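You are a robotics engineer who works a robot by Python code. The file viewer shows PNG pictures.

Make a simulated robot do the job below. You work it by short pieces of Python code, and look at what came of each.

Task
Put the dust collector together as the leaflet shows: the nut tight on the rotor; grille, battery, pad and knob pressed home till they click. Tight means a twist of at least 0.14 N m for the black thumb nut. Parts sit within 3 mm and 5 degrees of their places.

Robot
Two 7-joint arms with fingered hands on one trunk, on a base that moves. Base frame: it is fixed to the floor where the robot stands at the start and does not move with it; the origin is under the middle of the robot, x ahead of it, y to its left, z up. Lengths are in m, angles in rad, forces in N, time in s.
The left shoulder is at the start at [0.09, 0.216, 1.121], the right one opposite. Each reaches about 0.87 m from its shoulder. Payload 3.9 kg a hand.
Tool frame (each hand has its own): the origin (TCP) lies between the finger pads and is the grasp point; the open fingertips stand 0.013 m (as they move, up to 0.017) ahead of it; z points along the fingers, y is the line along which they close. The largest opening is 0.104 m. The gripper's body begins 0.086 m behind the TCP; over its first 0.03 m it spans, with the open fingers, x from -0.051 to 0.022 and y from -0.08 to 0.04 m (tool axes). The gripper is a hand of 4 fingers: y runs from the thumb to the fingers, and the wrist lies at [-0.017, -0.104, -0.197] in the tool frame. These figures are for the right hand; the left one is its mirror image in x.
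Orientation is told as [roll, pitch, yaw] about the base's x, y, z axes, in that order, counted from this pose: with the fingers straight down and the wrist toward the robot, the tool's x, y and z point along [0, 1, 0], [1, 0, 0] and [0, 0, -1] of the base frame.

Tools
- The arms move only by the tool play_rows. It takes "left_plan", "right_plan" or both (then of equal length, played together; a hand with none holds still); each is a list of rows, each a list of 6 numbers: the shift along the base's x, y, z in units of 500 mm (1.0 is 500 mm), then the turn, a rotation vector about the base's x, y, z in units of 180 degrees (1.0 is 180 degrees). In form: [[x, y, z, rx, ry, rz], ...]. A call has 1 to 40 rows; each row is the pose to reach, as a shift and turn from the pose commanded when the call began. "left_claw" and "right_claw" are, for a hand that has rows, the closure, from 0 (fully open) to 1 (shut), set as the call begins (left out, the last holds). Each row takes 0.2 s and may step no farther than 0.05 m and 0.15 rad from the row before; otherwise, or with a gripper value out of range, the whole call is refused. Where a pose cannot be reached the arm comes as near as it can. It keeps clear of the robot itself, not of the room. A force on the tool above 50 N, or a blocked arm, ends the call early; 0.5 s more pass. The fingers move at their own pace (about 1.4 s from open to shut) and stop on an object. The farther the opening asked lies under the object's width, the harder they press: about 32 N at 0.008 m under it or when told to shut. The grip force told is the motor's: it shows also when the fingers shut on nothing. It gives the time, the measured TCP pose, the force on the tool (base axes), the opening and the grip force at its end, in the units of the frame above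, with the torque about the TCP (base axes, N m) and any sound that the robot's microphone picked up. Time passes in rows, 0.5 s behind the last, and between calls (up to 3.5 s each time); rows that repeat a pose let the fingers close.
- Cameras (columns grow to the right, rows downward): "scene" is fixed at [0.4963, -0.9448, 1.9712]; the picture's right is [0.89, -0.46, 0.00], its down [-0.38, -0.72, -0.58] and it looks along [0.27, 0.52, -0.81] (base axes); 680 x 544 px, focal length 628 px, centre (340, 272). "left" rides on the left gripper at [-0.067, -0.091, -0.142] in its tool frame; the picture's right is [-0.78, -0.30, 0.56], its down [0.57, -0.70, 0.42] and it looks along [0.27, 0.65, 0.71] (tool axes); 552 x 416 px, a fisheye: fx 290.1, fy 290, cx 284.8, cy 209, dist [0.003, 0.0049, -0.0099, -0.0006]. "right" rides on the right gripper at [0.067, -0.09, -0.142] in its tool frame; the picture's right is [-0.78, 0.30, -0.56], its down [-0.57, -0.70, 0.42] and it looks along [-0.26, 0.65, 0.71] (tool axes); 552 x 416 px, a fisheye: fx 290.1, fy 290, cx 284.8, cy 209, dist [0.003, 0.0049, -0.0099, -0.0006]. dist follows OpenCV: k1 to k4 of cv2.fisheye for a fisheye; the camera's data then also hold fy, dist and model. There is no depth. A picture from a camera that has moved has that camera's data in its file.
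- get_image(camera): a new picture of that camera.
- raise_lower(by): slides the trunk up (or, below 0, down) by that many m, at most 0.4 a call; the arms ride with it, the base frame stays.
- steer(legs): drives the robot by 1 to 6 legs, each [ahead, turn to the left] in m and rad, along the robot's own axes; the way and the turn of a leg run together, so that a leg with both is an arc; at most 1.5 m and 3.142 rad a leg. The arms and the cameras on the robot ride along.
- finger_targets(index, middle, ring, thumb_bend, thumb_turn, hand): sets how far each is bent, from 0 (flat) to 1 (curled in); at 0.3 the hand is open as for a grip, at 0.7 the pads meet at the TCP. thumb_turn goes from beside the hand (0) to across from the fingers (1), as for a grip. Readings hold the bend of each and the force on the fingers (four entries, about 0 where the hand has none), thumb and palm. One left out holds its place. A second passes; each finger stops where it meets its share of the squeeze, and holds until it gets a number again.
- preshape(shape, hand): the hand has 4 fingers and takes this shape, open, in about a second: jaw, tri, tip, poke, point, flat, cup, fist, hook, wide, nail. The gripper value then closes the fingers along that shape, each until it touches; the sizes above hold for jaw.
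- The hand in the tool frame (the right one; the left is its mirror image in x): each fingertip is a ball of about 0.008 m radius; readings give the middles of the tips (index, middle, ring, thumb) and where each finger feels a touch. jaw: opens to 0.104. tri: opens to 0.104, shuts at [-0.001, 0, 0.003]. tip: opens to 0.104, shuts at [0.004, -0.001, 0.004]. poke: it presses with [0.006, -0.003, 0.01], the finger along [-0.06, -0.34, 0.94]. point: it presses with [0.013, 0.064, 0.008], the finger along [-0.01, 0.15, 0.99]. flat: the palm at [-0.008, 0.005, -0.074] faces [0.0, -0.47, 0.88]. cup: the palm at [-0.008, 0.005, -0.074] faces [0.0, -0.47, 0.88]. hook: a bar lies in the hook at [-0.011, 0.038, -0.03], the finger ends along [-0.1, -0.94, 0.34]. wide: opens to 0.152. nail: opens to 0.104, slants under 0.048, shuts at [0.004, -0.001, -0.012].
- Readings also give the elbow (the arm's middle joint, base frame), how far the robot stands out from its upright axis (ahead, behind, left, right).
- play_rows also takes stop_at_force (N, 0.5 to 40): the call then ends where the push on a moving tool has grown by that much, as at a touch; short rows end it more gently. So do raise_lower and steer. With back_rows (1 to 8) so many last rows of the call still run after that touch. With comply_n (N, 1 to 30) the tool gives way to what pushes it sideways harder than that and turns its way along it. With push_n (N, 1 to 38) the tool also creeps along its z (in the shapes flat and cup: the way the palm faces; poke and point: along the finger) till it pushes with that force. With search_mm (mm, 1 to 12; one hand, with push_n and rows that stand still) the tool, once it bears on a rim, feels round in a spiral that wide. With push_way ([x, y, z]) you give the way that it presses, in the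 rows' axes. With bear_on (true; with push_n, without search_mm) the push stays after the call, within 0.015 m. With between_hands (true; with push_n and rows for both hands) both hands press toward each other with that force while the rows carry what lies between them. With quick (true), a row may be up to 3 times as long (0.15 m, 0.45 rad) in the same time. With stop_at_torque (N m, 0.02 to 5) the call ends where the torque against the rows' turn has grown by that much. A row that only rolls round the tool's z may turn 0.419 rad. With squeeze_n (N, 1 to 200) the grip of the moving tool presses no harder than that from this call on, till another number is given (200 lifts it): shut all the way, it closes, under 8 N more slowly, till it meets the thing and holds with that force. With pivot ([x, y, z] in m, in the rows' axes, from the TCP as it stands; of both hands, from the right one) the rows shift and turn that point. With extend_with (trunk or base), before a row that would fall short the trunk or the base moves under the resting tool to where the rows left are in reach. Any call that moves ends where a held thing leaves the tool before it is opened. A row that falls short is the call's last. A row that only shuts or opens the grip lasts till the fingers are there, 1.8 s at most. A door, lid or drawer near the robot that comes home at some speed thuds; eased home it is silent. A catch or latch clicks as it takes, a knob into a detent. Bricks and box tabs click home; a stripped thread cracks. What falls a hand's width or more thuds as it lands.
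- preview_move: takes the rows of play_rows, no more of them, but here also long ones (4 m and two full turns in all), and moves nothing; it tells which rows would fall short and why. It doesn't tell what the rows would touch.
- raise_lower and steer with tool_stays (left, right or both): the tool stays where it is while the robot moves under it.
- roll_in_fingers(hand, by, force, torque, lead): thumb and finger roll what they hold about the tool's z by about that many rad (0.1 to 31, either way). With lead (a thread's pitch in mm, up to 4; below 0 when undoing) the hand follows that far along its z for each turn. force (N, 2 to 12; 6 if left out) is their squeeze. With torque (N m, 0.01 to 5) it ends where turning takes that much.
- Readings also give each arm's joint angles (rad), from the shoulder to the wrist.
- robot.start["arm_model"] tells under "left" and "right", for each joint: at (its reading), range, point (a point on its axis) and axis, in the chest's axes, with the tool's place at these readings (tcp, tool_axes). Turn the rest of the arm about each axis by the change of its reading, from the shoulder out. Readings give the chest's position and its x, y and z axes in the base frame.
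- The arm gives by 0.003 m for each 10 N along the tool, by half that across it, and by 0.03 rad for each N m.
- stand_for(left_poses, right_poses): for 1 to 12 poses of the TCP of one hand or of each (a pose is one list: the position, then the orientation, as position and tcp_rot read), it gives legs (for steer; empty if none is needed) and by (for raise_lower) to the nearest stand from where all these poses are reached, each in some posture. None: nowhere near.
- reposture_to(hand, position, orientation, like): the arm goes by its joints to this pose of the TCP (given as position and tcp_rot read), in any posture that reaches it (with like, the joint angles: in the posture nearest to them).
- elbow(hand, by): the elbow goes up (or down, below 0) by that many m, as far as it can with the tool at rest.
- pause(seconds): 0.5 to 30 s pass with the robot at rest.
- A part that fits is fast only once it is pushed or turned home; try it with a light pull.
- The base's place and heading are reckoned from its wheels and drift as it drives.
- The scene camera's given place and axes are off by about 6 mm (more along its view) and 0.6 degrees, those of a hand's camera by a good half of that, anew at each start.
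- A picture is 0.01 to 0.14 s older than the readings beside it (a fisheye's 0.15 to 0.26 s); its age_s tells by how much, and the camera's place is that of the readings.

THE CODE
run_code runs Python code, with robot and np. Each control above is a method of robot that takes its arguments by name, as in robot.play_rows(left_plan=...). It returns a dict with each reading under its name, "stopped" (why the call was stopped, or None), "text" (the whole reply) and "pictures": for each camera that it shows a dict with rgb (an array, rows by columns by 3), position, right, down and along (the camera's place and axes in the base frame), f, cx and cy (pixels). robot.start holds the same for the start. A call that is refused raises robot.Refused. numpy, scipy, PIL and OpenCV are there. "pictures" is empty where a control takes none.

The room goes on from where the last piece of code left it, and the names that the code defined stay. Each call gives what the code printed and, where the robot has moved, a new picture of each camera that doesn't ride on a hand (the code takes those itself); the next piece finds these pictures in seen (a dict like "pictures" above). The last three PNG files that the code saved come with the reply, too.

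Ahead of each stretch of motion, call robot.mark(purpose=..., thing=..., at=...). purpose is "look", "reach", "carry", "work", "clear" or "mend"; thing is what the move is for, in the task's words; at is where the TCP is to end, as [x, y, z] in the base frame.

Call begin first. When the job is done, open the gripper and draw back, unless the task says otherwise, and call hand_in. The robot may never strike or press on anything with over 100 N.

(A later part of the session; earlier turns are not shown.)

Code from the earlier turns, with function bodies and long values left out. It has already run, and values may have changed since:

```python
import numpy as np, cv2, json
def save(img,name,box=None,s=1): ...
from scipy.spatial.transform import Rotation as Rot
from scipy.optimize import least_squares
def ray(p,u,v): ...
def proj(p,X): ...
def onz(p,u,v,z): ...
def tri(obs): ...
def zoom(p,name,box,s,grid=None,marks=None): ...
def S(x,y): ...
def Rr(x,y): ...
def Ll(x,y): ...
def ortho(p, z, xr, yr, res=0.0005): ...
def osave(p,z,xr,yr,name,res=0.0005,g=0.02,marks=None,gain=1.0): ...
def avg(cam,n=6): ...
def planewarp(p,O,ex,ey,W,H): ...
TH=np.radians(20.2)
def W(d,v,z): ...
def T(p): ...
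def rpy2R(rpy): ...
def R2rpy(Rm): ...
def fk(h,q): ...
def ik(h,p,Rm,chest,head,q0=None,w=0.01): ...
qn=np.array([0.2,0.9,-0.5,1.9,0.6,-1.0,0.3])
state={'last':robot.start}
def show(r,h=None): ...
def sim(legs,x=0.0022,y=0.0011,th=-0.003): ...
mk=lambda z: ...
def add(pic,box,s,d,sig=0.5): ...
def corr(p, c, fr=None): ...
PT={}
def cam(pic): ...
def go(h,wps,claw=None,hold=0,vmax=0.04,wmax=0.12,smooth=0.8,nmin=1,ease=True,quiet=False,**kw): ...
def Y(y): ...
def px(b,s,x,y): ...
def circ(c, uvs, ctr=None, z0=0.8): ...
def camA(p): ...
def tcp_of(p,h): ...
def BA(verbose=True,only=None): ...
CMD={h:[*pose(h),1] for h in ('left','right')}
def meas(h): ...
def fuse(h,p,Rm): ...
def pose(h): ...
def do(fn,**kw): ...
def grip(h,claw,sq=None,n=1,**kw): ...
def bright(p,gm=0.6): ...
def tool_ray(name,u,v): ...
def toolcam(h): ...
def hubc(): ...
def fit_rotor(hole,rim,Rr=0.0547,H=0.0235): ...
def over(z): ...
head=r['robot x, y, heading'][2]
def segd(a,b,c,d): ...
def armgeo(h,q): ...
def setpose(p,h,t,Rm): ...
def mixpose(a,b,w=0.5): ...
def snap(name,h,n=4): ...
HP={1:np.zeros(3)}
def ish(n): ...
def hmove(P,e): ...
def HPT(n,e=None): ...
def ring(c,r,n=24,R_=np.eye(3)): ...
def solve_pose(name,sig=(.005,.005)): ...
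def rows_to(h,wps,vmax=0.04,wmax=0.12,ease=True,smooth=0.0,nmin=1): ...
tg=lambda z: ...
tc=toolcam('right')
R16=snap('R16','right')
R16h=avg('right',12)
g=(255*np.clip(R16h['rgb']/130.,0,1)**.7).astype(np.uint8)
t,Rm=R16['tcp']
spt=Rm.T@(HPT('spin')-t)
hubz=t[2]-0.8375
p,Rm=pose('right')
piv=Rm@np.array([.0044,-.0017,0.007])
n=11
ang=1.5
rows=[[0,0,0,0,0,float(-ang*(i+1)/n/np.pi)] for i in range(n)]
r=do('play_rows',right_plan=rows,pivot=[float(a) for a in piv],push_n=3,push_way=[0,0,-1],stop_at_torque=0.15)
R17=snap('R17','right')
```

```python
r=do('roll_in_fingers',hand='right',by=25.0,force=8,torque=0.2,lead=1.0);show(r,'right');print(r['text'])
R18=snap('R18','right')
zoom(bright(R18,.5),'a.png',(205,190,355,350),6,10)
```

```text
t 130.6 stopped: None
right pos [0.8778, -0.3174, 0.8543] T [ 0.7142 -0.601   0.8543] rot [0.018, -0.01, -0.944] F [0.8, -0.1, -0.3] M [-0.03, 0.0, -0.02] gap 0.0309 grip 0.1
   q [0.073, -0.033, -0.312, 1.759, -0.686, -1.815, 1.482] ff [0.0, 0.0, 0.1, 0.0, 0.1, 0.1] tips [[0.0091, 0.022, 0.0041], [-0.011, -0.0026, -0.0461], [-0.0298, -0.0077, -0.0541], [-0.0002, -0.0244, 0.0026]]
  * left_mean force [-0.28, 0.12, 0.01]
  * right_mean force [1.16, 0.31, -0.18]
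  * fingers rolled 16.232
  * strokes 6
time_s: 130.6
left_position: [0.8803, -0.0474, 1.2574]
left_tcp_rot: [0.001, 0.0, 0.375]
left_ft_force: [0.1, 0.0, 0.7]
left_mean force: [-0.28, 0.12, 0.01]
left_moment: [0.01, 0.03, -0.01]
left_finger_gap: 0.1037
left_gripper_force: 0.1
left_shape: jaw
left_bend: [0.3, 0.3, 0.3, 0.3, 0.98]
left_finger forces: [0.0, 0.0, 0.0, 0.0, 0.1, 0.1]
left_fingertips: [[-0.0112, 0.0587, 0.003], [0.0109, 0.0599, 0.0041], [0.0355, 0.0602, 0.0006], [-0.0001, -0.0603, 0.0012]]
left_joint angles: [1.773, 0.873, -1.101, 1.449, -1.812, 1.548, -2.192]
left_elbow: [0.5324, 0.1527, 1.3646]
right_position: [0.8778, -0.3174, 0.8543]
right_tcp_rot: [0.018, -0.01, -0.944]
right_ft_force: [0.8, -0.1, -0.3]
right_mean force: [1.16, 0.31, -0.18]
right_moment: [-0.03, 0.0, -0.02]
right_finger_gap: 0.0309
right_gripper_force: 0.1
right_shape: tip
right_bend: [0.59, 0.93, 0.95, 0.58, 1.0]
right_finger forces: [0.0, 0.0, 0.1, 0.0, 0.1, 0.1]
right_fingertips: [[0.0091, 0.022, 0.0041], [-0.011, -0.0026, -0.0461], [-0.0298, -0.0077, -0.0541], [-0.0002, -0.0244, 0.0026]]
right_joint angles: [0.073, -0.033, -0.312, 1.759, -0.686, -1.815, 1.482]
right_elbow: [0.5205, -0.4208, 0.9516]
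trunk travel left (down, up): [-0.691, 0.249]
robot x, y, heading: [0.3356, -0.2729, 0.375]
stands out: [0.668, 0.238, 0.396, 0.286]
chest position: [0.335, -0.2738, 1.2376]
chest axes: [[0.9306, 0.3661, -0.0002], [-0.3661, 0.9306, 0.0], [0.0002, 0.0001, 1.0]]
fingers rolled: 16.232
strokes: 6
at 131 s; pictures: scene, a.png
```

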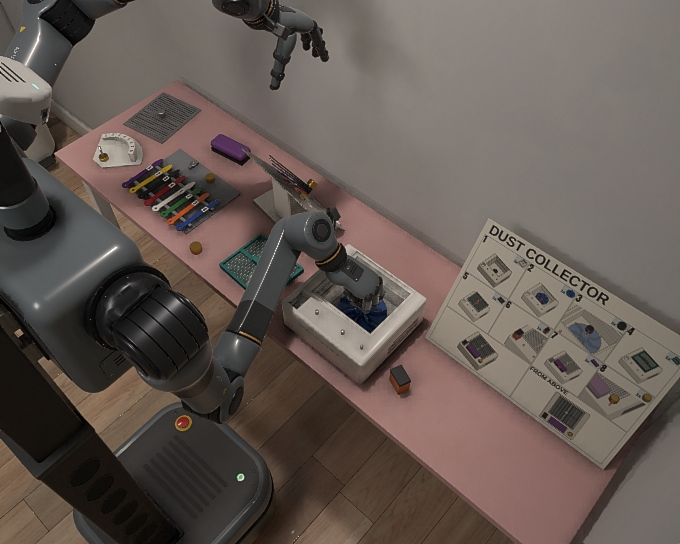

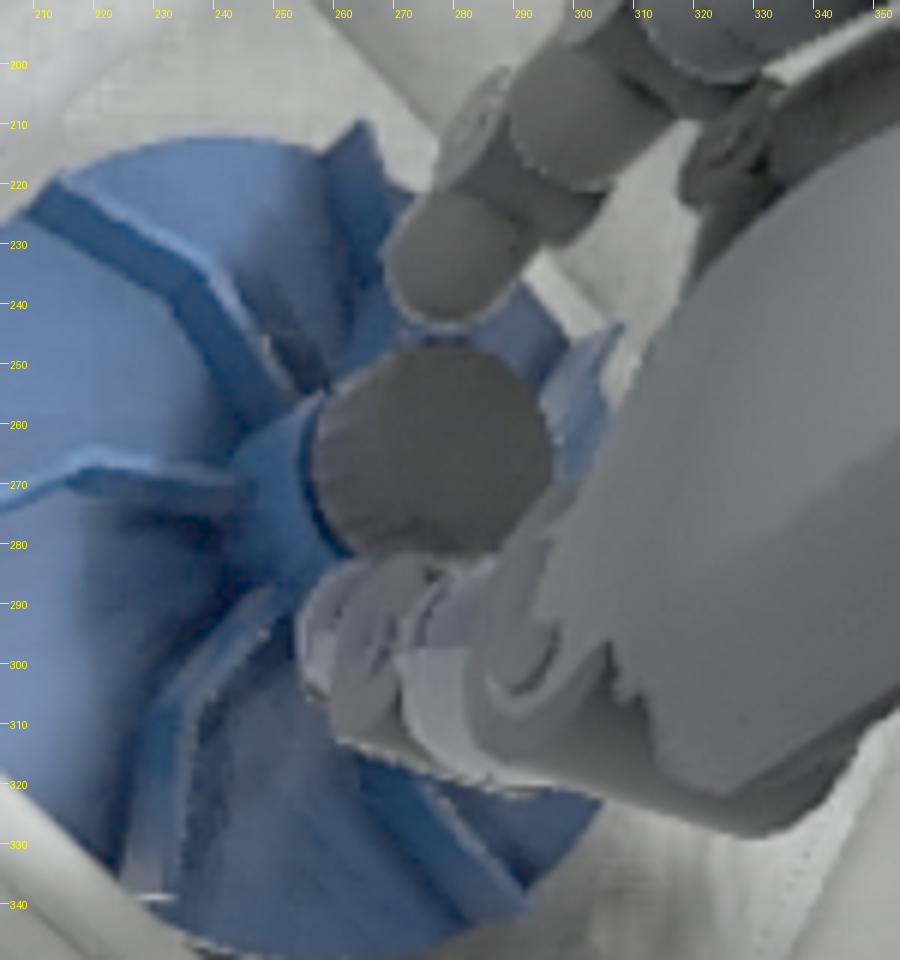

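```python
R18h=avg('right',12)
g=(255*np.clip(R18h['rgb']/110.,0,1)**.7).astype(np.uint8)
zoom(g,'a.png',(230,235,310,305),13,10)
save(bright(R18h,.8)['rgb'],'r.png',None,2)
```

```text
at 131 s; pictures: a.png, r.png
```

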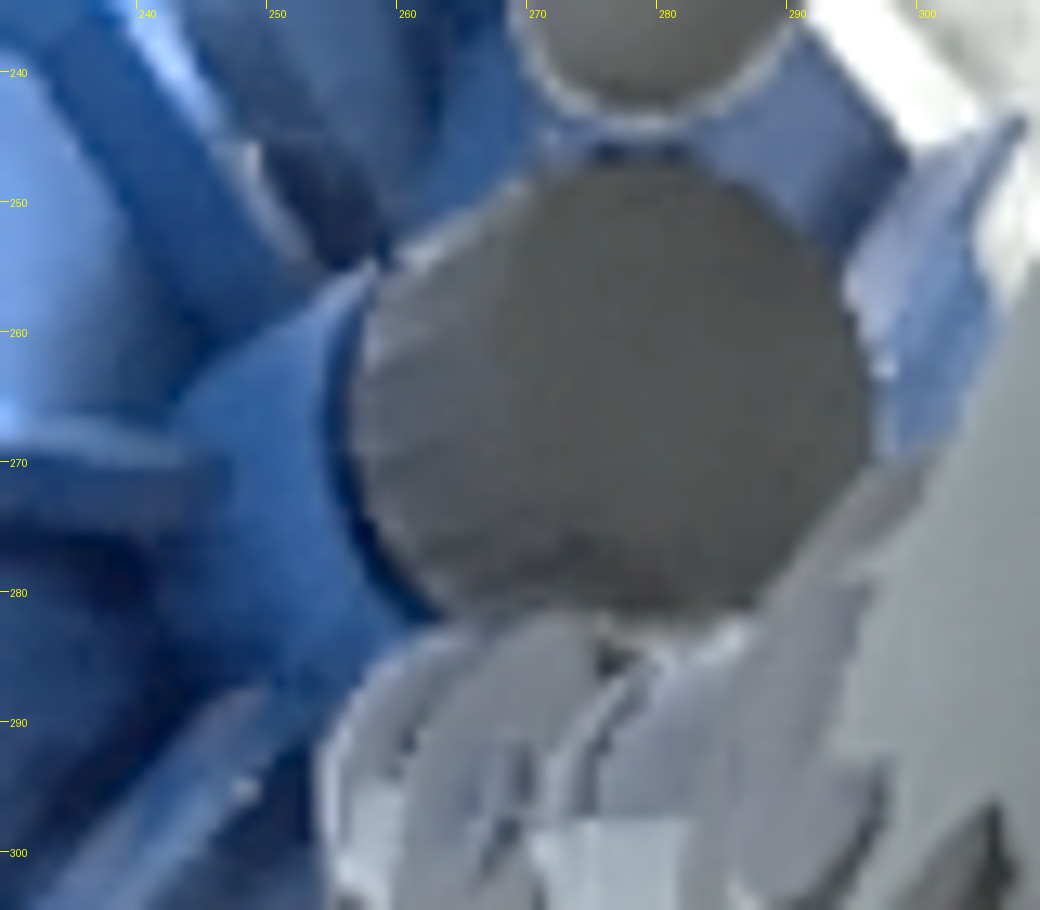

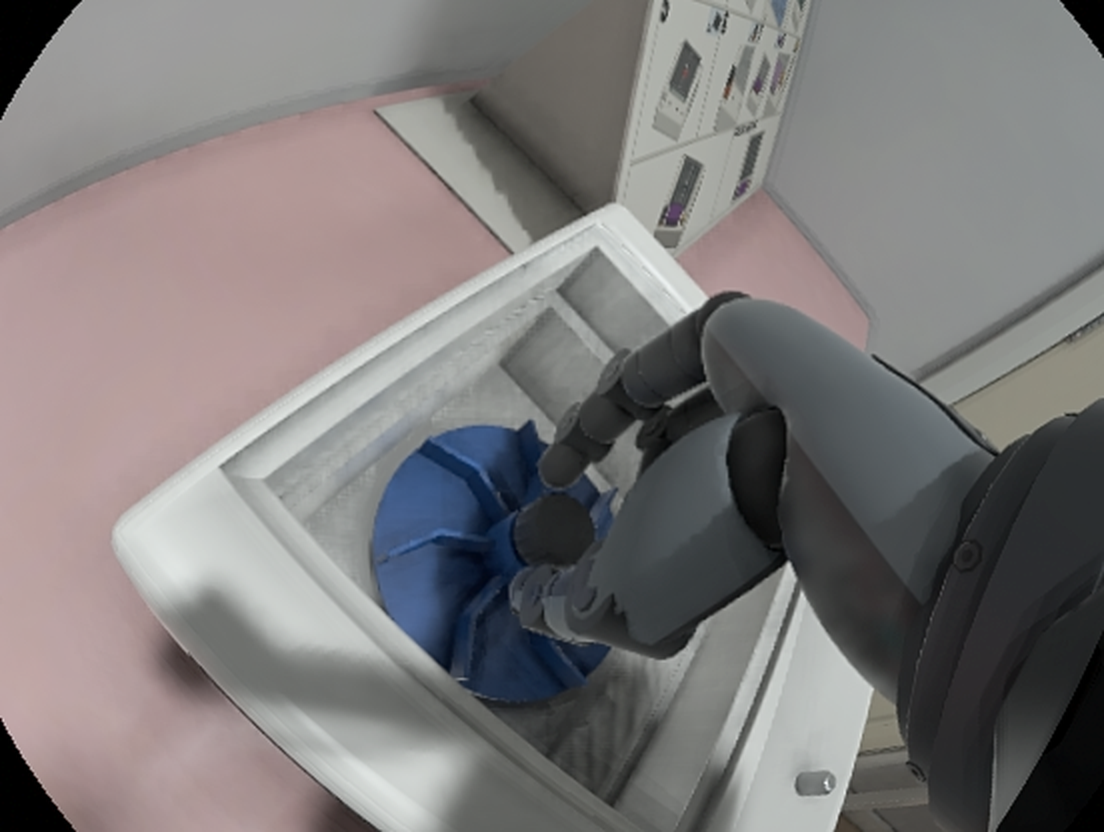

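```python
b=(230,235);t,Rm=R18['tcp']
topn=[px(b,13,*q) for q in [(560,172),(640,152),(730,180),(820,260),(872,420),(660,612)]]
for z in (.002,.0035,.005):
    P=np.array([onz(tc,*u,z) for u in topn]);s=least_squares(lambda q:np.linalg.norm(P[:,:2]-q,axis=1)-.0116,[0,0]);print(z,s.x,t+Rm@np.r_[s.x,z])
print(HPT('spin'))
spn=HPT('spin');off=np.array([.004,-.0015,0])
yaws=np.linspace(-0.944,TH+0.55,5)[1:]
wps=[(np.r_[spn[:2],z]-rpy2R([0,0,y])@off,rpy2R([0,0,y])) for y,z in zip(yaws,(.8545,.854,.853,.8515))]
r=go('right',wps,claw=0.62,wmax=0.14,smooth=0.3)
R19=snap('R19','right');t,Rm=R19['tcp']
g=(255*np.clip(R19['rgb']/110.,0,1)**.7).astype(np.uint8)
zoom(g,'a.png',(230,225,310,305),12,10,proj(tc,ring([.004,-.0015,t[2]-.851],.0116,36)))
```

```text
0.002 [-0.0006  0.0022] [ 0.8791 -0.3198  0.8522]
0.0035 [-0.0013  0.0032] [ 0.8791 -0.3211  0.8507]
0.005 [-0.002   0.0042] [ 0.8792 -0.3223  0.8492]
[ 0.8815 -0.3188  0.8437]
t 134.0 stopped: None
right pos [0.8863, -0.3203, 0.851] T [ 0.7212 -0.6066  0.851 ] rot [0.003, 0.003, 0.901] F [0.0, -0.3, 0.5] M [0.0, 0.01, 0.0] gap 0.0395 grip 0.1
   q [-0.059, 0.757, -0.284, 2.093, 0.703, -1.075, 0.012] ff [0.0, 0.0, 0.1, 0.0, 0.0, 0.0] tips [[0.0088, 0.0275, 0.0038], [-0.011, -0.0026, -0.0461], [-0.0298, -0.0077, -0.0541], [0.0006, -0.0291, 0.0031]]
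  * right joints allow a turn about the tool's z of [2.269, -3.491]
at 134 s; pictures: scene, a.png
```

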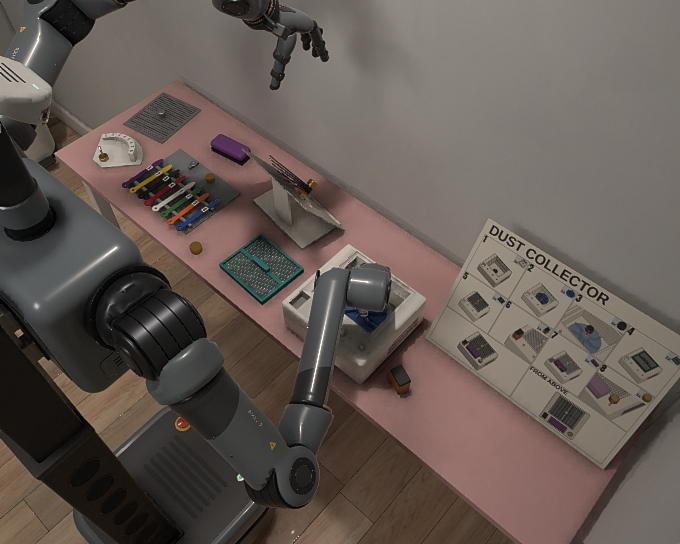

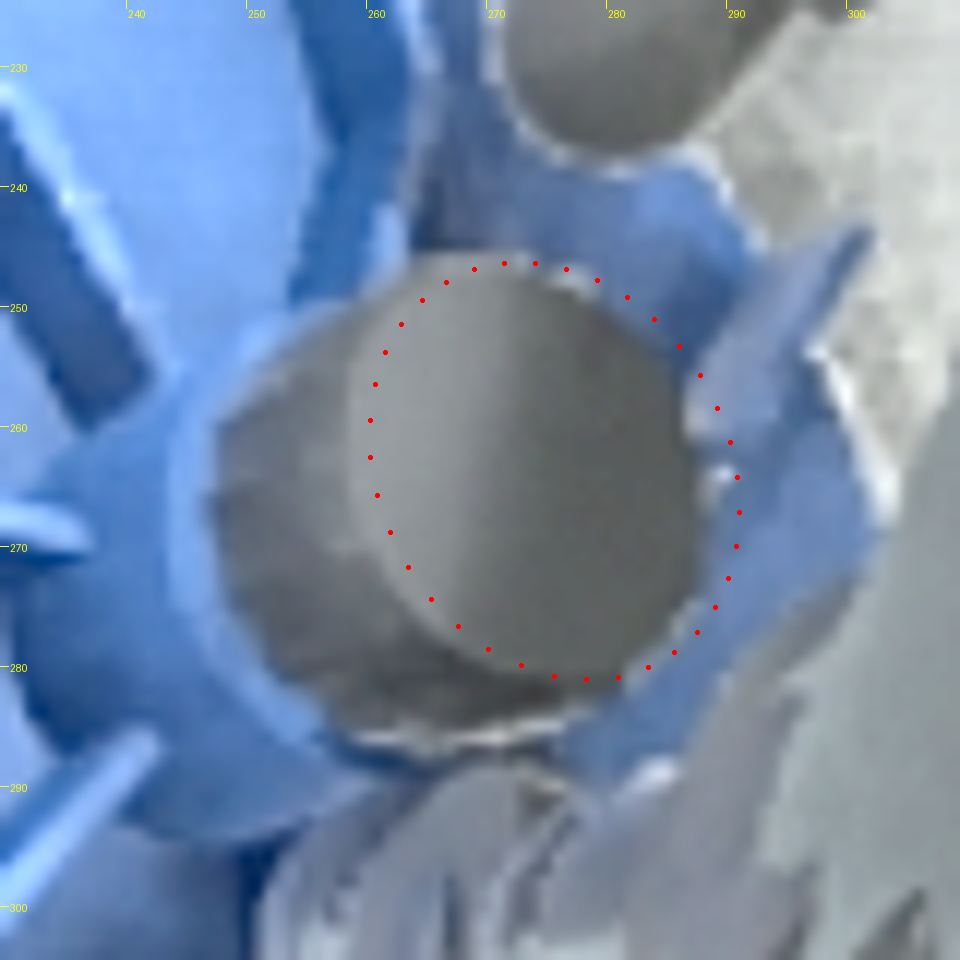

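```python
p,Rm=pose('right');sh=Rm@np.array([.0013,-.0003,0])
r=do('play_rows',right_plan=[[float(a) for a in np.r_[sh/.5,0,0,0]]]*5,right_claw=1.0,squeeze_n=13);show(r,'right')
def twist(ang,step,tq,ctr):
    p,Rm=pose('right');piv=Rm@np.array(ctr)
    n=int(np.ceil(ang/step));rows=[[0,0,0,0,0,float(-ang*(i+1)/n/np.pi)] for i in range(n)]
    r=do('play_rows',right_plan=rows,pivot=[float(a) for a in piv],stop_at_torque=tq)
    CMD['right']=[*meas('right'),1];show(r,'right');return r
tt=r['right_touch'];ctr=(np.array(tt[0])+np.array(tt[3]))/2;print(ctr)
r=twist(1.8,0.07,0.18,[0.5*(ctr[0]+.004),0.5*(ctr[1]-.002),0])
```

```text
t 135.5 stopped: None
right pos [0.8836, -0.3193, 0.8506] T [ 0.719  -0.6048  0.8506] rot [0.006, 0.005, 0.899] F [0.9, 0.6, -0.8] M [0.02, -0.02, 0.04] gap 0.0221 grip 6.6
   q [-0.063, 0.754, -0.288, 2.096, 0.696, -1.077, 0.017] ff [5.5, 0.0, 0.1, 0.0, 5.1, 0.1] tips [[0.0082, 0.0142, 0.0038], [-0.0107, -0.0031, -0.049], [-0.0306, -0.0071, -0.0571], [0.0001, -0.0217, 0.0017]]
  * left_mean force [-0.23, 0.11, -0.08]
  * right_mean force [-0.1, 0.2, -0.2]
  * right_touch [[0.0056, 0.009, 0.004], None, None, [0.0023, -0.0162, 0.0031]]
  * right joints allow a turn about the tool's z of [2.269, -3.491]
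[ 0.004  -0.0036  0.0036]
!! off by [-0.0047 -0.0044 -0.0005]
t 141.1 stopped: None
right pos [0.8796, -0.3239, 0.8505] T [ 0.7137 -0.6077  0.8505] rot [0.006, 0.0, -0.89] F [-1.4, -1.0, -0.3] M [-0.01, 0.01, 0.16] gap 0.0171 grip 13.0
   q [0.093, 0.168, -0.422, 1.817, -0.473, -1.88, 1.566] ff [12.5, 0.0, 0.0, 0.0, 13.2, 0.0] tips [[0.0082, 0.0142, 0.0038], [-0.0109, -0.002, -0.0561], [-0.0301, -0.0053, -0.0643], [-0.0011, -0.0206, 0.003]]
  * right_touch [[0.0067, 0.009, 0.0041], None, None, [-0.0002, -0.0159, 0.0026]]
  * right joints allow a turn about the tool's z of [0.349, -5.411]
at 141 s; pictures: scene
```

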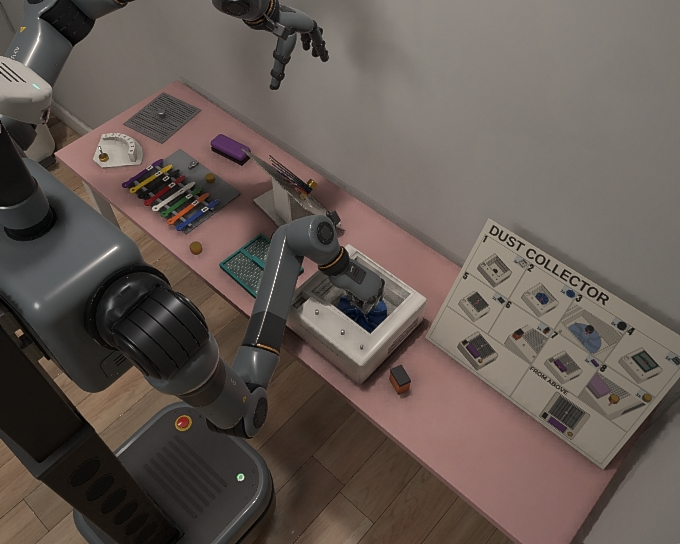

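```python
r=do('play_rows',right_plan=[[0.]*6]*3,right_claw=1.0,squeeze_n=21);show(r,'right')
r=twist(0.24,0.025,0.07,[.0036,-.003,0])
```

```text
t 141.8 stopped: None
right pos [0.8797, -0.3238, 0.8503] T [ 0.7138 -0.6076  0.8503] rot [0.006, 0.0, -0.89] F [-0.3, 0.9, -0.1] M [-0.05, -0.03, 0.08] gap 0.0157 grip 21.4
   q [0.093, 0.168, -0.422, 1.815, -0.473, -1.878, 1.566] ff [20.2, 0.1, 0.1, 0.1, 20.7, 0.0] tips [[0.0084, 0.0131, 0.0039], [-0.0109, -0.002, -0.0561], [-0.0301, -0.0053, -0.0643], [-0.0024, -0.0209, 0.0029]]
  * left_mean force [-0.16, -0.03, -0.05]
  * right_mean force [-0.21, 0.47, -0.36]
  * right_touch [[0.0062, 0.0092, 0.0042], None, None, [0.0008, -0.0149, 0.0025]]
  * right joints allow a turn about the tool's z of [0.349, -5.411]
t 143.2 stopped: stopped in row 4 (right hand): the torque grew by the amount asked; the commanded pose is now the measured one
right pos [0.8796, -0.3239, 0.8502] T [ 0.7137 -0.6077  0.8502] rot [0.007, 0.002, -0.96] F [1.1, 1.8, 1.1] M [0.02, 0.01, 0.09] gap 0.0154 grip 20.8
   q [0.11, 0.14, -0.408, 1.785, -0.492, -1.909, 1.611] ff [21.0, 0.1, 0.0, 0.0, 21.7, 0.0] tips [[0.0084, 0.0131, 0.0039], [-0.0109, -0.002, -0.0561], [-0.0301, -0.0053, -0.0643], [-0.0024, -0.0209, 0.0029]]
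  * right_touch [[0.0066, 0.0089, 0.0038], None, None, [-0.0003, -0.0149, 0.0022]]
  * right joints allow a turn about the tool's z of [0.349, -5.411]
  * stopped in row 4 (right hand) the torque grew by the amount asked; the commanded pose is now the measured one
at 143 s; pictures: scene
```

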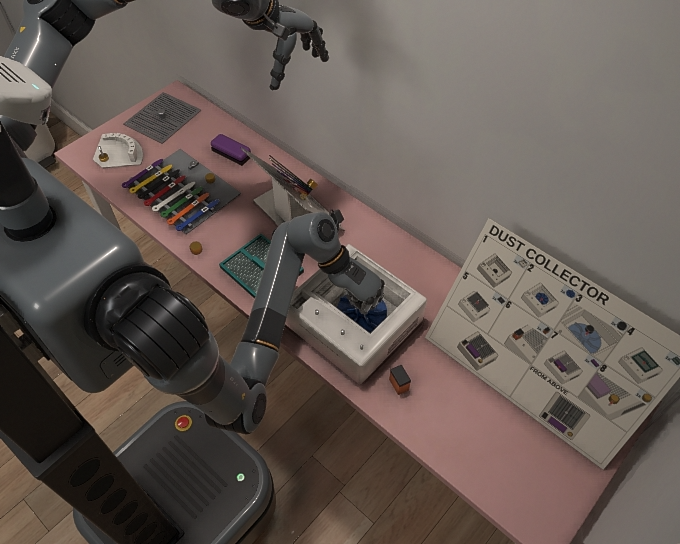

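```python
r=twist(0.20,0.03,0.15,[.0034,-.003,0])
R20=snap('R20','right')
g=(255*np.clip(R20['rgb']/110.,0,1)**.7).astype(np.uint8)
zoom(g,'a.png',(230,225,310,305),12,10)
```

```text
t 145.4 stopped: None
right pos [0.8782, -0.3247, 0.8515] T [ 0.7121 -0.608   0.8515] rot [0.007, 0.001, -1.156] F [-0.2, 1.2, -0.3] M [-0.02, -0.01, 0.22] gap 0.0152 grip 20.8
   q [0.155, 0.07, -0.363, 1.709, -0.536, -1.995, 1.735] ff [21.7, 0.0, 0.0, 0.0, 22.6, 0.0] tips [[0.0084, 0.0131, 0.0039], [-0.0109, -0.002, -0.0561], [-0.0301, -0.0053, -0.0643], [-0.0008, -0.0211, 0.0031]]
  * right_touch [[0.0074, 0.0088, 0.004], None, None, [-0.0004, -0.0161, 0.003]]
  * right joints allow a turn about the tool's z of [0.175, -5.585]
at 145 s; pictures: scene, a.png
```

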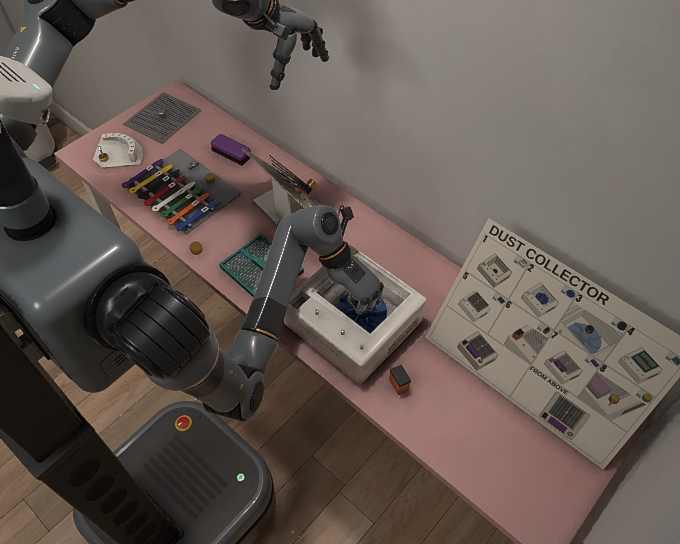

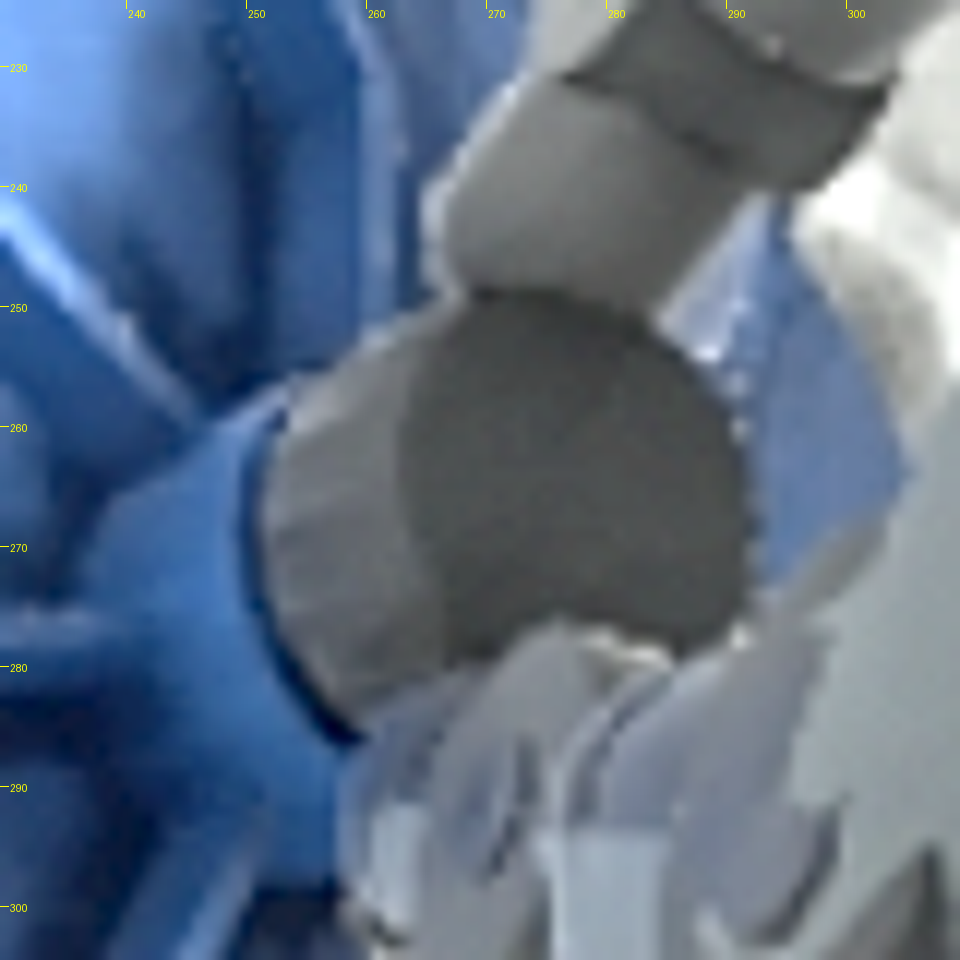

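```python
robot.mark(purpose='clear',thing='black thumb nut',at=[float(a) for a in W(.62,-.85,1.02)])
r=grip('right',0.64)
p,Rm=pose('right')
wps=[(p+[0,0,.02],rpy2R([0,0,-0.95])),(W(.715,-.606,.94),rpy2R([0,0,-0.45])),(W(.69,-.68,1.0),Y(0.0)),(W(.62,-.85,1.02),Y(.9))]
print(robot.preview_move(right_plan=rows_to('right',wps,wmax=0.135,smooth=.8))['text'])
r=go('right',wps,wmax=0.135)
state['epoch']=2;HP[2]=HP[1].copy()
R21=snap('R21','right');save(R21['rgb'],'r.png',None,2)
chest=np.array(r['chest position'])
q=qn
for n,a,b_,c_,y in [('filt hover',.652,-.353,.95,-.035),('filt',.652,-.353,.825,-.035),('hous',.718,-.604,.95,0),('hous',.718,-.604,.88,0),('grille',.84,.23,.82,.6),('hous',.718,-.604,.91,-1.13),('pad',.86,-.02,.82,.1),('pad2',.614,-.604,.91,0),('knob',.589,-.199,.815,-.5),('stud3',.614,-.689,.91,-.8)]:
    q,e,mg,ps=ik('left',W(a,b_,c_),Y(y),chest,head,q);print(n,'err %.4f marg %.2f'%(e,mg),np.round(q,2),'elb',np.round(T(ps[3]),2))
```

```text
t 147.1 stopped: None
right pos [0.8783, -0.3247, 0.8514] T [ 0.7122 -0.608   0.8514] rot [0.009, 0.003, -1.162] F [0.0, -0.5, -0.2] M [-0.02, 0.01, 0.0] gap 0.0361 grip 0.1
   q [0.159, 0.066, -0.361, 1.703, -0.538, -1.997, 1.74] ff [0.0, 0.0, 0.1, 0.0, 0.0, 0.0] tips [[0.0091, 0.0255, 0.0051], [-0.0108, -0.0032, -0.0463], [-0.0303, -0.0072, -0.0539], [-0.0001, -0.0277, 0.0026]]
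  * left_mean force [0.0, -0.1, 0.01]
  * right_mean force [-0.29, 0.4, -0.07]
  * right joints allow a turn about the tool's z of [0.175, -5.585]
every row is in reach
right fingertips at the last pose, as now bent (base frame): [[0.875, -0.555, 1.015], [0.884, -0.589, 1.066], [0.901, -0.599, 1.075], [0.866, -0.609, 1.017]]
t 151.8 stopped: None
right pos [0.8751, -0.5828, 1.0201] T [ 0.62   -0.8491  1.0201] rot [-0.004, -0.003, 1.247] F [-0.9, 0.6, -0.3] M [-0.01, -0.01, 0.0] gap 0.0361 grip 0.1
   q [-0.244, 0.902, 0.689, 1.99, 1.587, -1.707, -0.799] ff [0.0, 0.0, 0.0, 0.1, 0.0, 0.0] tips [[0.0091, 0.0255, 0.0051], [-0.0108, -0.0032, -0.0463], [-0.0303, -0.0072, -0.0539], [-0.0001, -0.0277, 0.0026]]
  * right joints allow a turn about the tool's z of [3.316, -2.618]
filt hover err 0.0000 marg 0.25 [ 0.21  0.23 -0.88  2.22 -0.21 -1.75  0.86] elb [ 0.36 -0.1   0.96]
filt err 0.0000 marg 0.53 [ 0.05  0.3  -0.94  1.98 -0.31 -1.38  0.96] elb [ 0.32 -0.08  0.96]
hous err 0.0000 marg 0.43 [ 1.48  0.03 -1.54  1.44  0.79 -1.44  1.82] elb [ 0.58 -0.24  1.2 ]
hous err 0.0000 marg 0.35 [ 1.35 -0.05 -1.63  1.31  0.68 -1.35  1.84] elb [ 0.56 -0.25  1.16]
grille err 0.0000 marg 1.01 [ 0.68  1.16 -1.13  1.04  0.93 -0.58  1.01] elb [0.43 0.09 1.15]
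hous err 0.0000 marg 0.61 [ 1.23  0.21 -1.4   1.48  0.93 -0.84  0.49] elb [ 0.57 -0.17  1.15]
pad err 0.0000 marg 1.01 [ 0.56  1.02 -0.93  1.5   0.62 -0.75  0.91] elb [0.43 0.07 1.11]
pad2 err 0.0000 marg 0.38 [ 1.58 -0.02 -1.72  1.67  0.85 -1.47  2.17] elb [ 0.57 -0.26  1.22]
knob err 0.0000 marg 0.19 [ 0.36  1.4  -1.36  2.32 -0.07 -0.65  1.25] elb [0.35 0.13 1.17]
stud3 err 0.0000 marg 0.34 [ 1.4  -0.06 -1.61  1.48  0.68 -1.02  1.3 ] elb [ 0.56 -0.26  1.17]
at 152 s; pictures: scene, r.png
```

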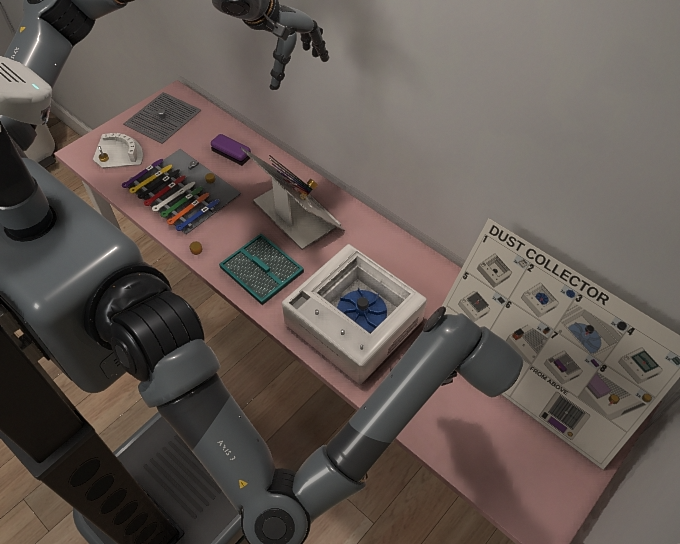

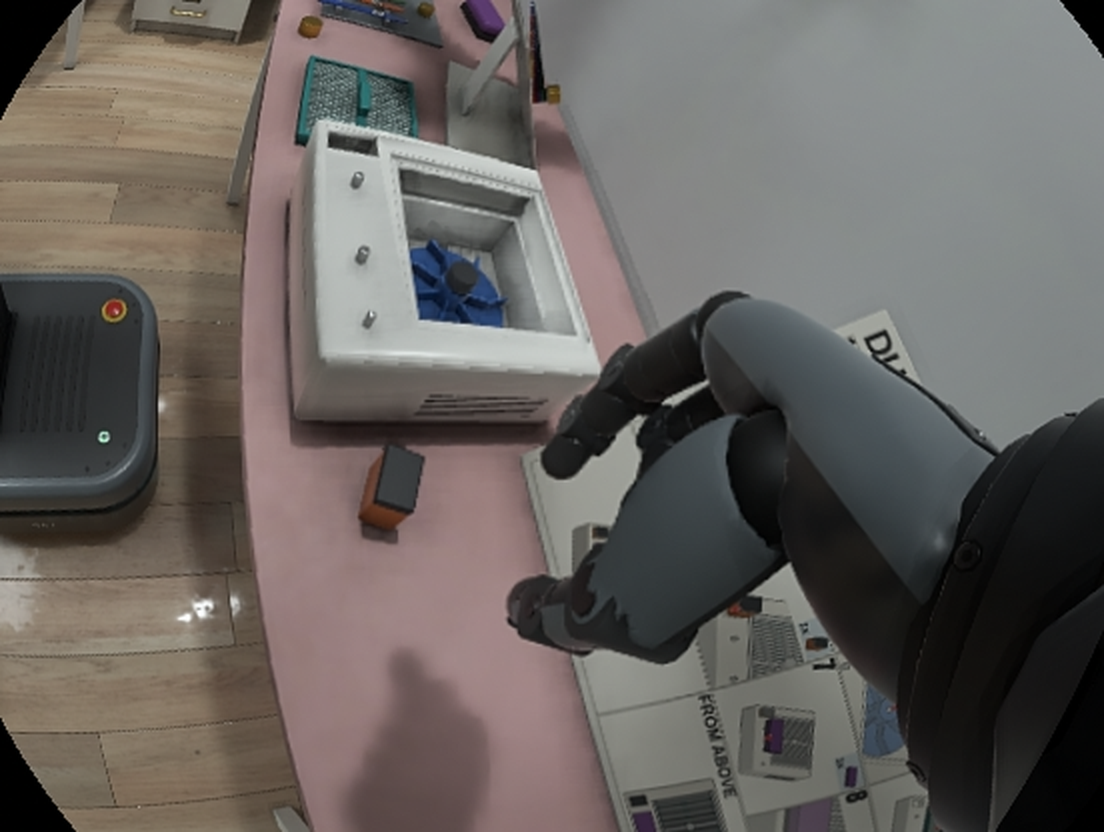

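```python
q0=np.array(state['last']['left_joint angles'])
Rc=Rot.from_euler('z',head).as_matrix()
for zt,seed in ((1.05,[0.6,0.5,-1.1,2.2,0.1,-1.7,1.2]),(1.05,[1.2,0.6,-1.4,2.2,0.6,-1.7,1.6])):
    q1,e,mg,ps=ik('left',W(.652,-.353,zt),Y(-.035),chest,head,np.array(seed),w=0.001);print(np.round(q1,2),e,mg,T(ps[3]))
    for s in np.linspace(0,1,7):
        a,b_,ps=fk('left',q0+s*(q1-q0));print('  ',np.round(T(Rc@a+chest),3),np.round(T(Rc@b_[:,2]),2))
rows=rows_to('left',[(W(.652,-.353,.95),Y(-.035)),(W(.652,-.353,.825),Y(-.035)),(W(.68,-.45,.97),Y(0)),(W(.718,-.604,.97),Y(0)),(W(.718,-.604,.88),Y(0)),(W(.65,-.4,1.08),Y(0)),(W(.72,.1,1.05),Y(0.5)),(W(.84,.23,.82),Y(.6))],vmax=0.3,wmax=1,ease=False,nmin=30)
print(robot.preview_move(left_plan=rows)['text'])
```

```text
[ 0.8   0.64 -0.97  2.43  0.47 -1.93  1.39] 2.5077990426900697e-07 0.07474591168433475 [ 0.5105 -0.0218  1.09  ]
   [ 0.809 -0.347  1.257] [ 0.  0. -1.]
   [ 0.727 -0.519  1.264] [-0.26 -0.77 -0.58]
   [ 0.674 -0.576  1.361] [-0.19 -0.91  0.37]
   [ 0.722 -0.535  1.408] [ 0.53 -0.48  0.7 ]
   [ 0.785 -0.468  1.324] [ 1.   -0.09  0.02]
   [ 0.761 -0.412  1.171] [ 0.64  0.   -0.77]
   [ 0.652 -0.353  1.05 ] [-0. -0. -1.]
[ 1.27  0.95 -1.31  2.49  0.78 -1.63  1.74] 1.5017805798678606e-07 0.02095965615042239 [0.539  0.0184 1.2334]
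   [ 0.809 -0.347  1.257] [ 0.  0. -1.]
   [ 0.725 -0.502  1.271] [-0.23 -0.76 -0.61]
   [ 0.671 -0.564  1.354] [-0.14 -0.96  0.25]
   [ 0.705 -0.547  1.391] [ 0.55 -0.66  0.52]
   [ 0.756 -0.5    1.315] [ 0.95 -0.3  -0.13]
   [ 0.741 -0.439  1.174] [ 0.57 -0.1  -0.82]
   [ 0.652 -0.353  1.05 ] [-0. -0. -1.]
every row is in reach
left fingertips at the last pose, as now bent (base frame): [[0.753, 0.548, 0.817], [0.734, 0.562, 0.816], [0.715, 0.576, 0.82], [0.674, 0.458, 0.819]]
at 152 s; pictures: scene
```

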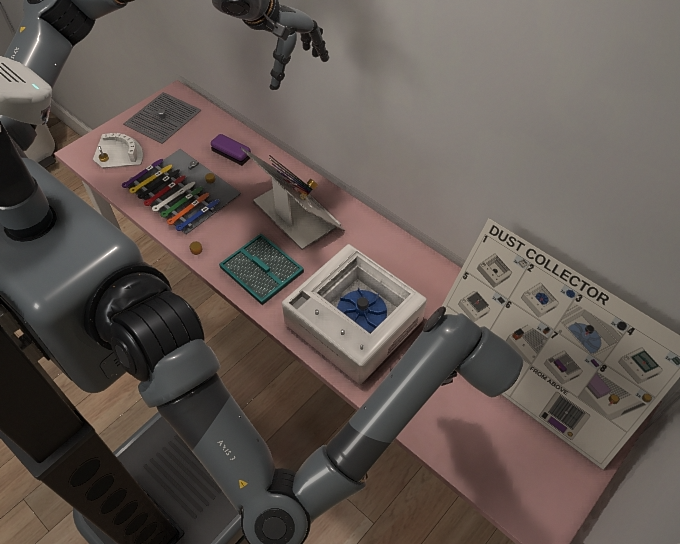

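```python
seqs={'grille':[(W(.652,-.353,.95),Y(0)),(W(.718,-.604,.95),Y(0)),(W(.65,-.4,1.08),Y(0)),(W(.72,.1,1.05),Y(0.5)),(W(.84,.23,.82),Y(.6)),(W(.75,.1,1.05),Y(0.4)),(W(.68,-.4,1.05),Y(-.7)),(W(.718,-.604,.91),Y(-1.13))],
'pad':[(W(.718,-.604,.95),Y(-1.13)),(W(.68,-.4,1.05),Y(-.7)),(W(.8,0,1.05),Y(0.1)),(W(.86,-.02,.82),Y(.1)),(W(.82,0,1.05),Y(0.1)),(W(.62,-.4,1.0),Y(0)),(W(.614,-.604,.91),Y(0))],
'knob':[(W(.614,-.604,.95),Y(0)),(W(.6,-.3,.97),Y(-0.2)),(W(.589,-.199,.815),Y(-.3)),(W(.6,-.3,.97),Y(-0.2)),(W(.614,-.689,.97),Y(-.8)),(W(.614,-.689,.91),Y(-.8))]}
for k,w in seqs.items():
    rows=rows_to('left',w,vmax=0.3,wmax=1,ease=False,nmin=36)
    print(k,robot.preview_move(left_plan=rows)['text'])
```

```text
grille left hand would fall short: row 36 (row 36: joint 7 at its end (1 is at the shoulder); short by 0.013 m and 0.017 rad; another posture of the arm reaches the last pose; with extend_with the robot looks for a place from which the rows are in reach)
left fingertips at the last pose, as now bent (base frame): [[0.916, -0.368, 0.907], [0.933, -0.352, 0.906], [0.949, -0.335, 0.91], [0.839, -0.276, 0.909]]
pad every row is in reach
left fingertips at the last pose, as now bent (base frame): [[0.844, -0.344, 0.907], [0.837, -0.322, 0.906], [0.829, -0.3, 0.91], [0.728, -0.374, 0.909]]
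knob every row is in reach
left fingertips at the last pose, as now bent (base frame): [[0.862, -0.47, 0.907], [0.873, -0.449, 0.906], [0.883, -0.428, 0.91], [0.76, -0.407, 0.909]]
at 152 s; pictures: scene
```

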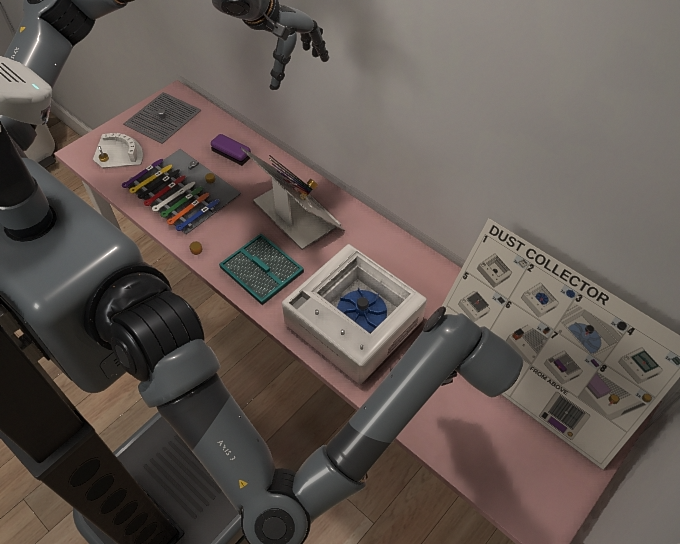

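```python
w=[(W(.652,-.353,.95),Y(0)),(W(.718,-.604,.95),Y(0)),(W(.65,-.4,1.08),Y(0)),(W(.72,.1,1.05),Y(0.7)),(W(.84,.23,.82),Y(1.0)),(W(.75,.1,1.05),Y(0.7)),(W(.68,-.4,1.05),Y(-.4)),(W(.718,-.604,.91),Y(-.73))]
print(robot.preview_move(left_plan=rows_to('left',w,vmax=0.3,wmax=1,ease=False,nmin=36))['text'])
fc=(PT['filt_nl']+PT['filt_nr']+PT['filt_fl']+PT['filt_fr'])/4;print(fc,T(fc))
def ang(a,b): 
    d=T(a-b);return np.arctan2(d[1],d[0])
fy=np.mean([ang(PT['filt_fl'],PT['filt_nl']),ang(PT['filt_fr'],PT['filt_nr']),ang(PT['filt_nl'],PT['filt_nr'])-np.pi/2,ang(PT['filt_fl'],PT['filt_fr'])-np.pi/2]);print(fy)
robot.mark(purpose='reach',thing='filter',at=[float(fc[0]),float(fc[1]),0.825])
r=do('preshape',shape='tri',hand='left')
r=go('left',[(W(.662,-.354,1.06),Y(fy)),(np.r_[fc[:2],.915],Y(fy))],claw=0.62)
L2=snap('L2','left');save(L2['rgb'],'l.png',None,2)
```

```text
every row is in reach
left fingertips at the last pose, as now bent (base frame): [[0.932, -0.35, 0.907], [0.942, -0.329, 0.906], [0.951, -0.307, 0.91], [0.826, -0.295, 0.909]]
[ 0.7331 -0.1072  0.8159] [ 0.651  -0.3538  0.8159]
-0.032912872287282444
t 155.6 stopped: None
left pos [0.7332, -0.1052, 0.9142] T [ 0.6518 -0.3519  0.9142] rot [-0.006, 0.0, 0.321] F [-0.1, -0.5, -0.3] M [0.02, 0.02, 0.03] gap 0.0396 grip 0.0
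   q [1.309, 0.853, -1.473, 2.128, -2.44, 1.349, -1.491] ff [0.0, 0.1, 0.1, 0.1, 0.1, 0.0] tips [[-0.0084, 0.0283, 0.0039], [0.0106, 0.0274, 0.0038], [0.0301, -0.0072, -0.054], [-0.0004, -0.0282, 0.0019]]
  * left joints allow a turn about the tool's z of [0.873, -5.236]
at 156 s; pictures: scene, l.png
```

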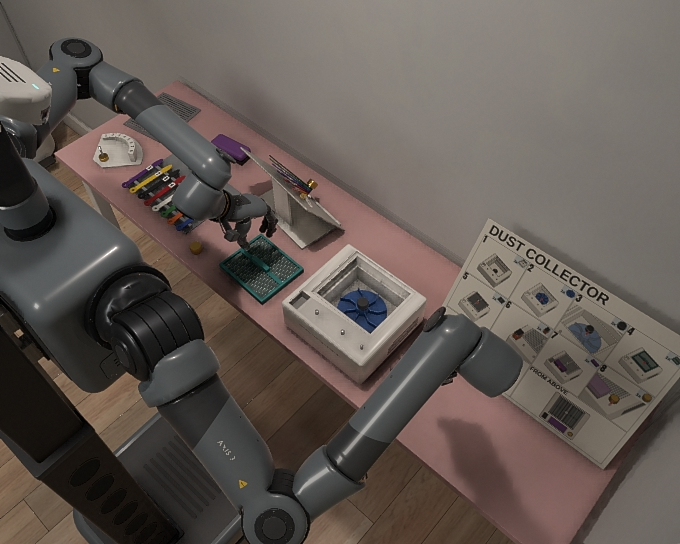

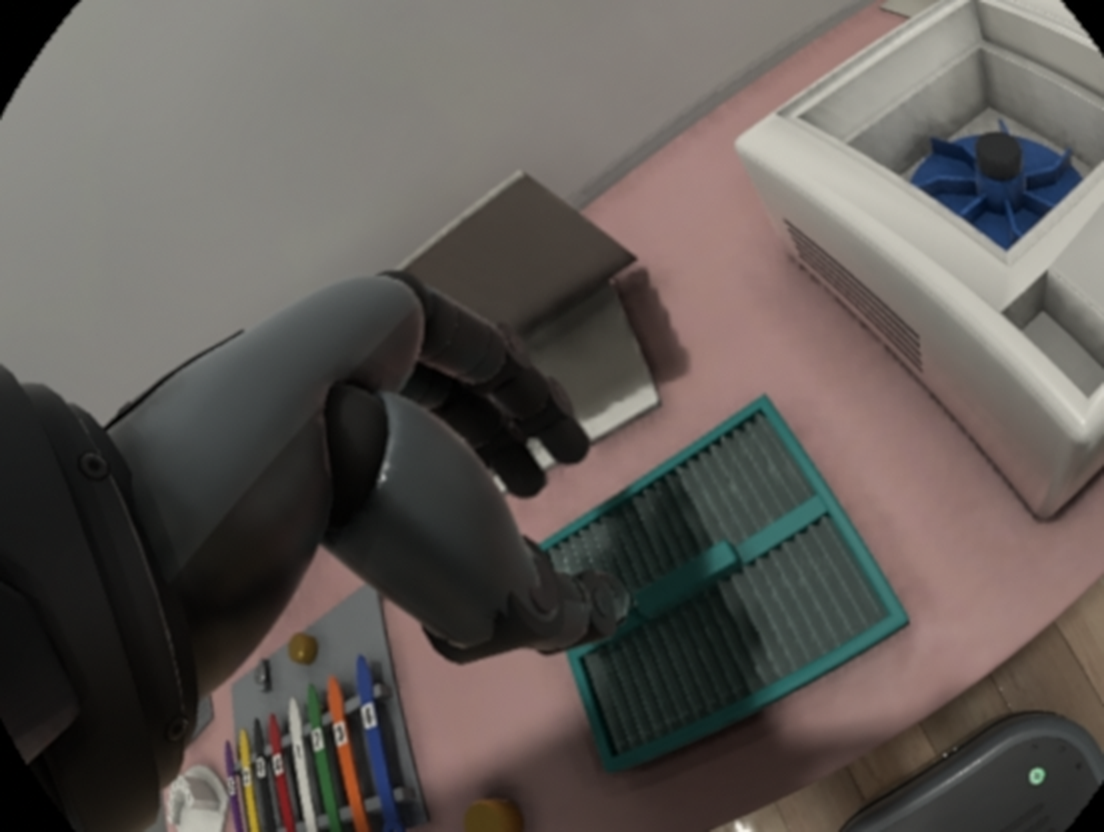

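```python
zoom(bright(L2,.7),'l.png',(240,180,470,400),5,20,np.vstack([proj(cam('L2'),[PT[k] for k in('filt_nl','filt_nr','filt_fr','fh_n','fh_f','stand')]),proj(toolcam('left'),L2['tips'][[0,1]])]))
zoom(bright(L2,.9),'a.png',(352,0,552,220),5,20,proj(cam('L2'),[HPT(k) for k in('cav_fl','cav_fr','cav_nl','reb_fl','well_a','well_b','low_fr')]))
zoom(bright(R21,.9),'r.png',(130,20,320,280),4.5,20,proj(cam('R21'),[HPT(k) for k in('stud1','stud2','stud3','cav_fl','cav_fr','cav_nl','v1','v2','v3','v4')]+[PT[k] for k in('b1','b2','b3','b4','leafBL','filt_nl','filt_fl')]))
```

```text
Traceback (most recent call last):
  File "code59", line 3, in <module>
    zoom(bright(L2,.9),'a.png',(352,0,552,220),5,20,proj(cam('L2'),[HPT(k) for k in('cav_fl','cav_fr','cav_nl','reb_fl','well_a','well_b','low_fr')]))
                                                                    ~~~^^^
  File "code35", line 22, in HPT
    def HPT(n,e=None): return hmove(PT[n],state['epoch'] if e is None else e)
                                    ~~^^^
KeyError: 'low_fr'
at 156 s; pictures: l.png
```

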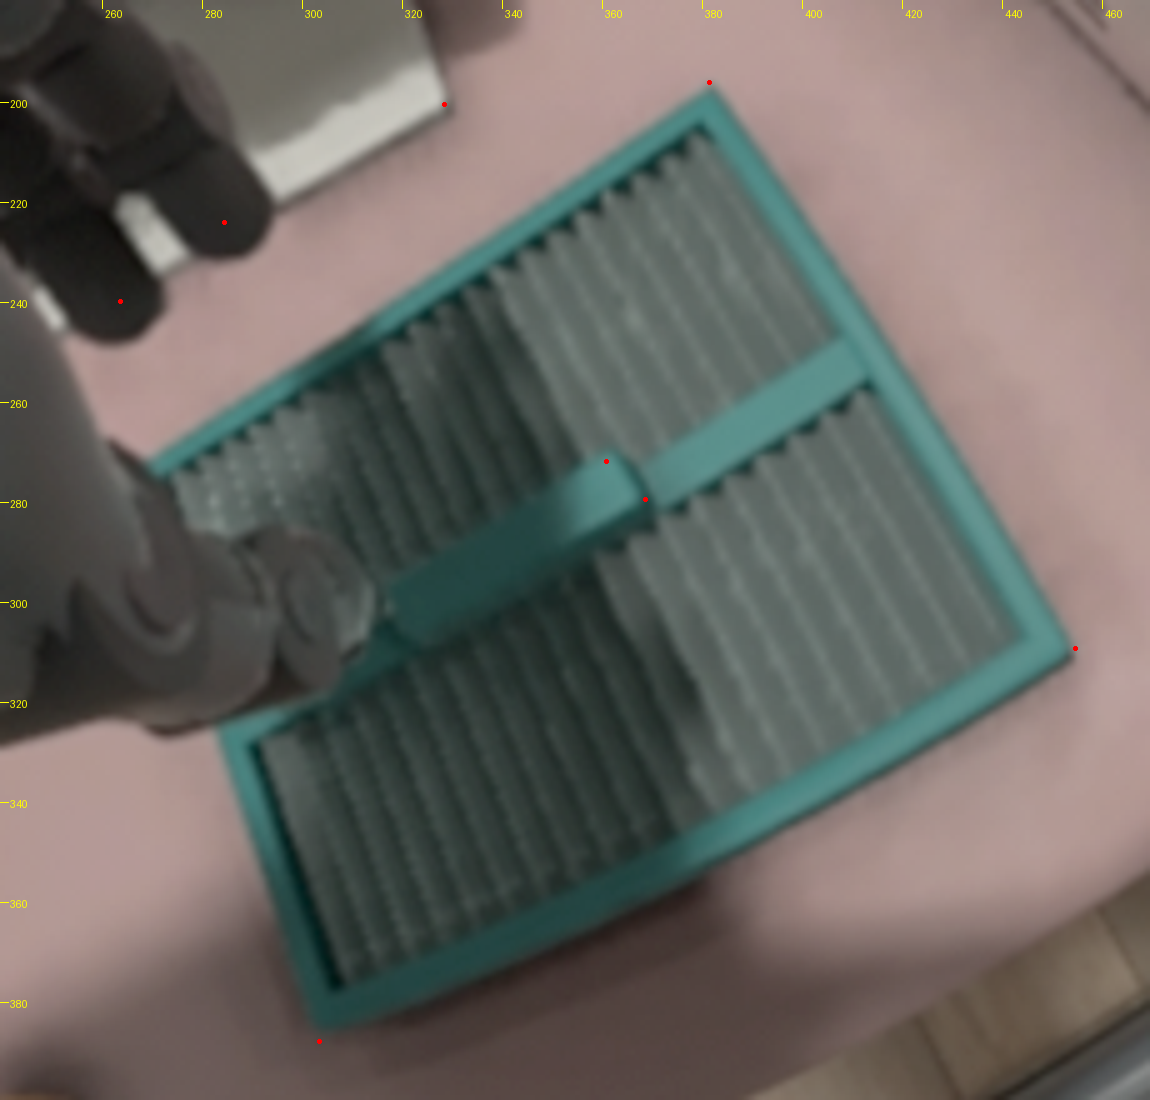

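```python
zoom(bright(L2,.9),'a.png',(352,0,552,220),5,20,proj(cam('L2'),[HPT(k) for k in('cav_fl','cav_fr','cav_nl','reb_fl','well_a','well_b')]))
zoom(bright(R21,.9),'r.png',(130,20,320,280),4.5,20,proj(cam('R21'),[HPT(k) for k in('stud1','stud2','stud3','cav_fl','cav_fr','cav_nl','v1','v2','v3','v4')]+[PT[k] for k in('b1','b2','b3','b4','leafBL','filt_nl','filt_fl')]))
```

```text
at 156 s; pictures: a.png, r.png
```

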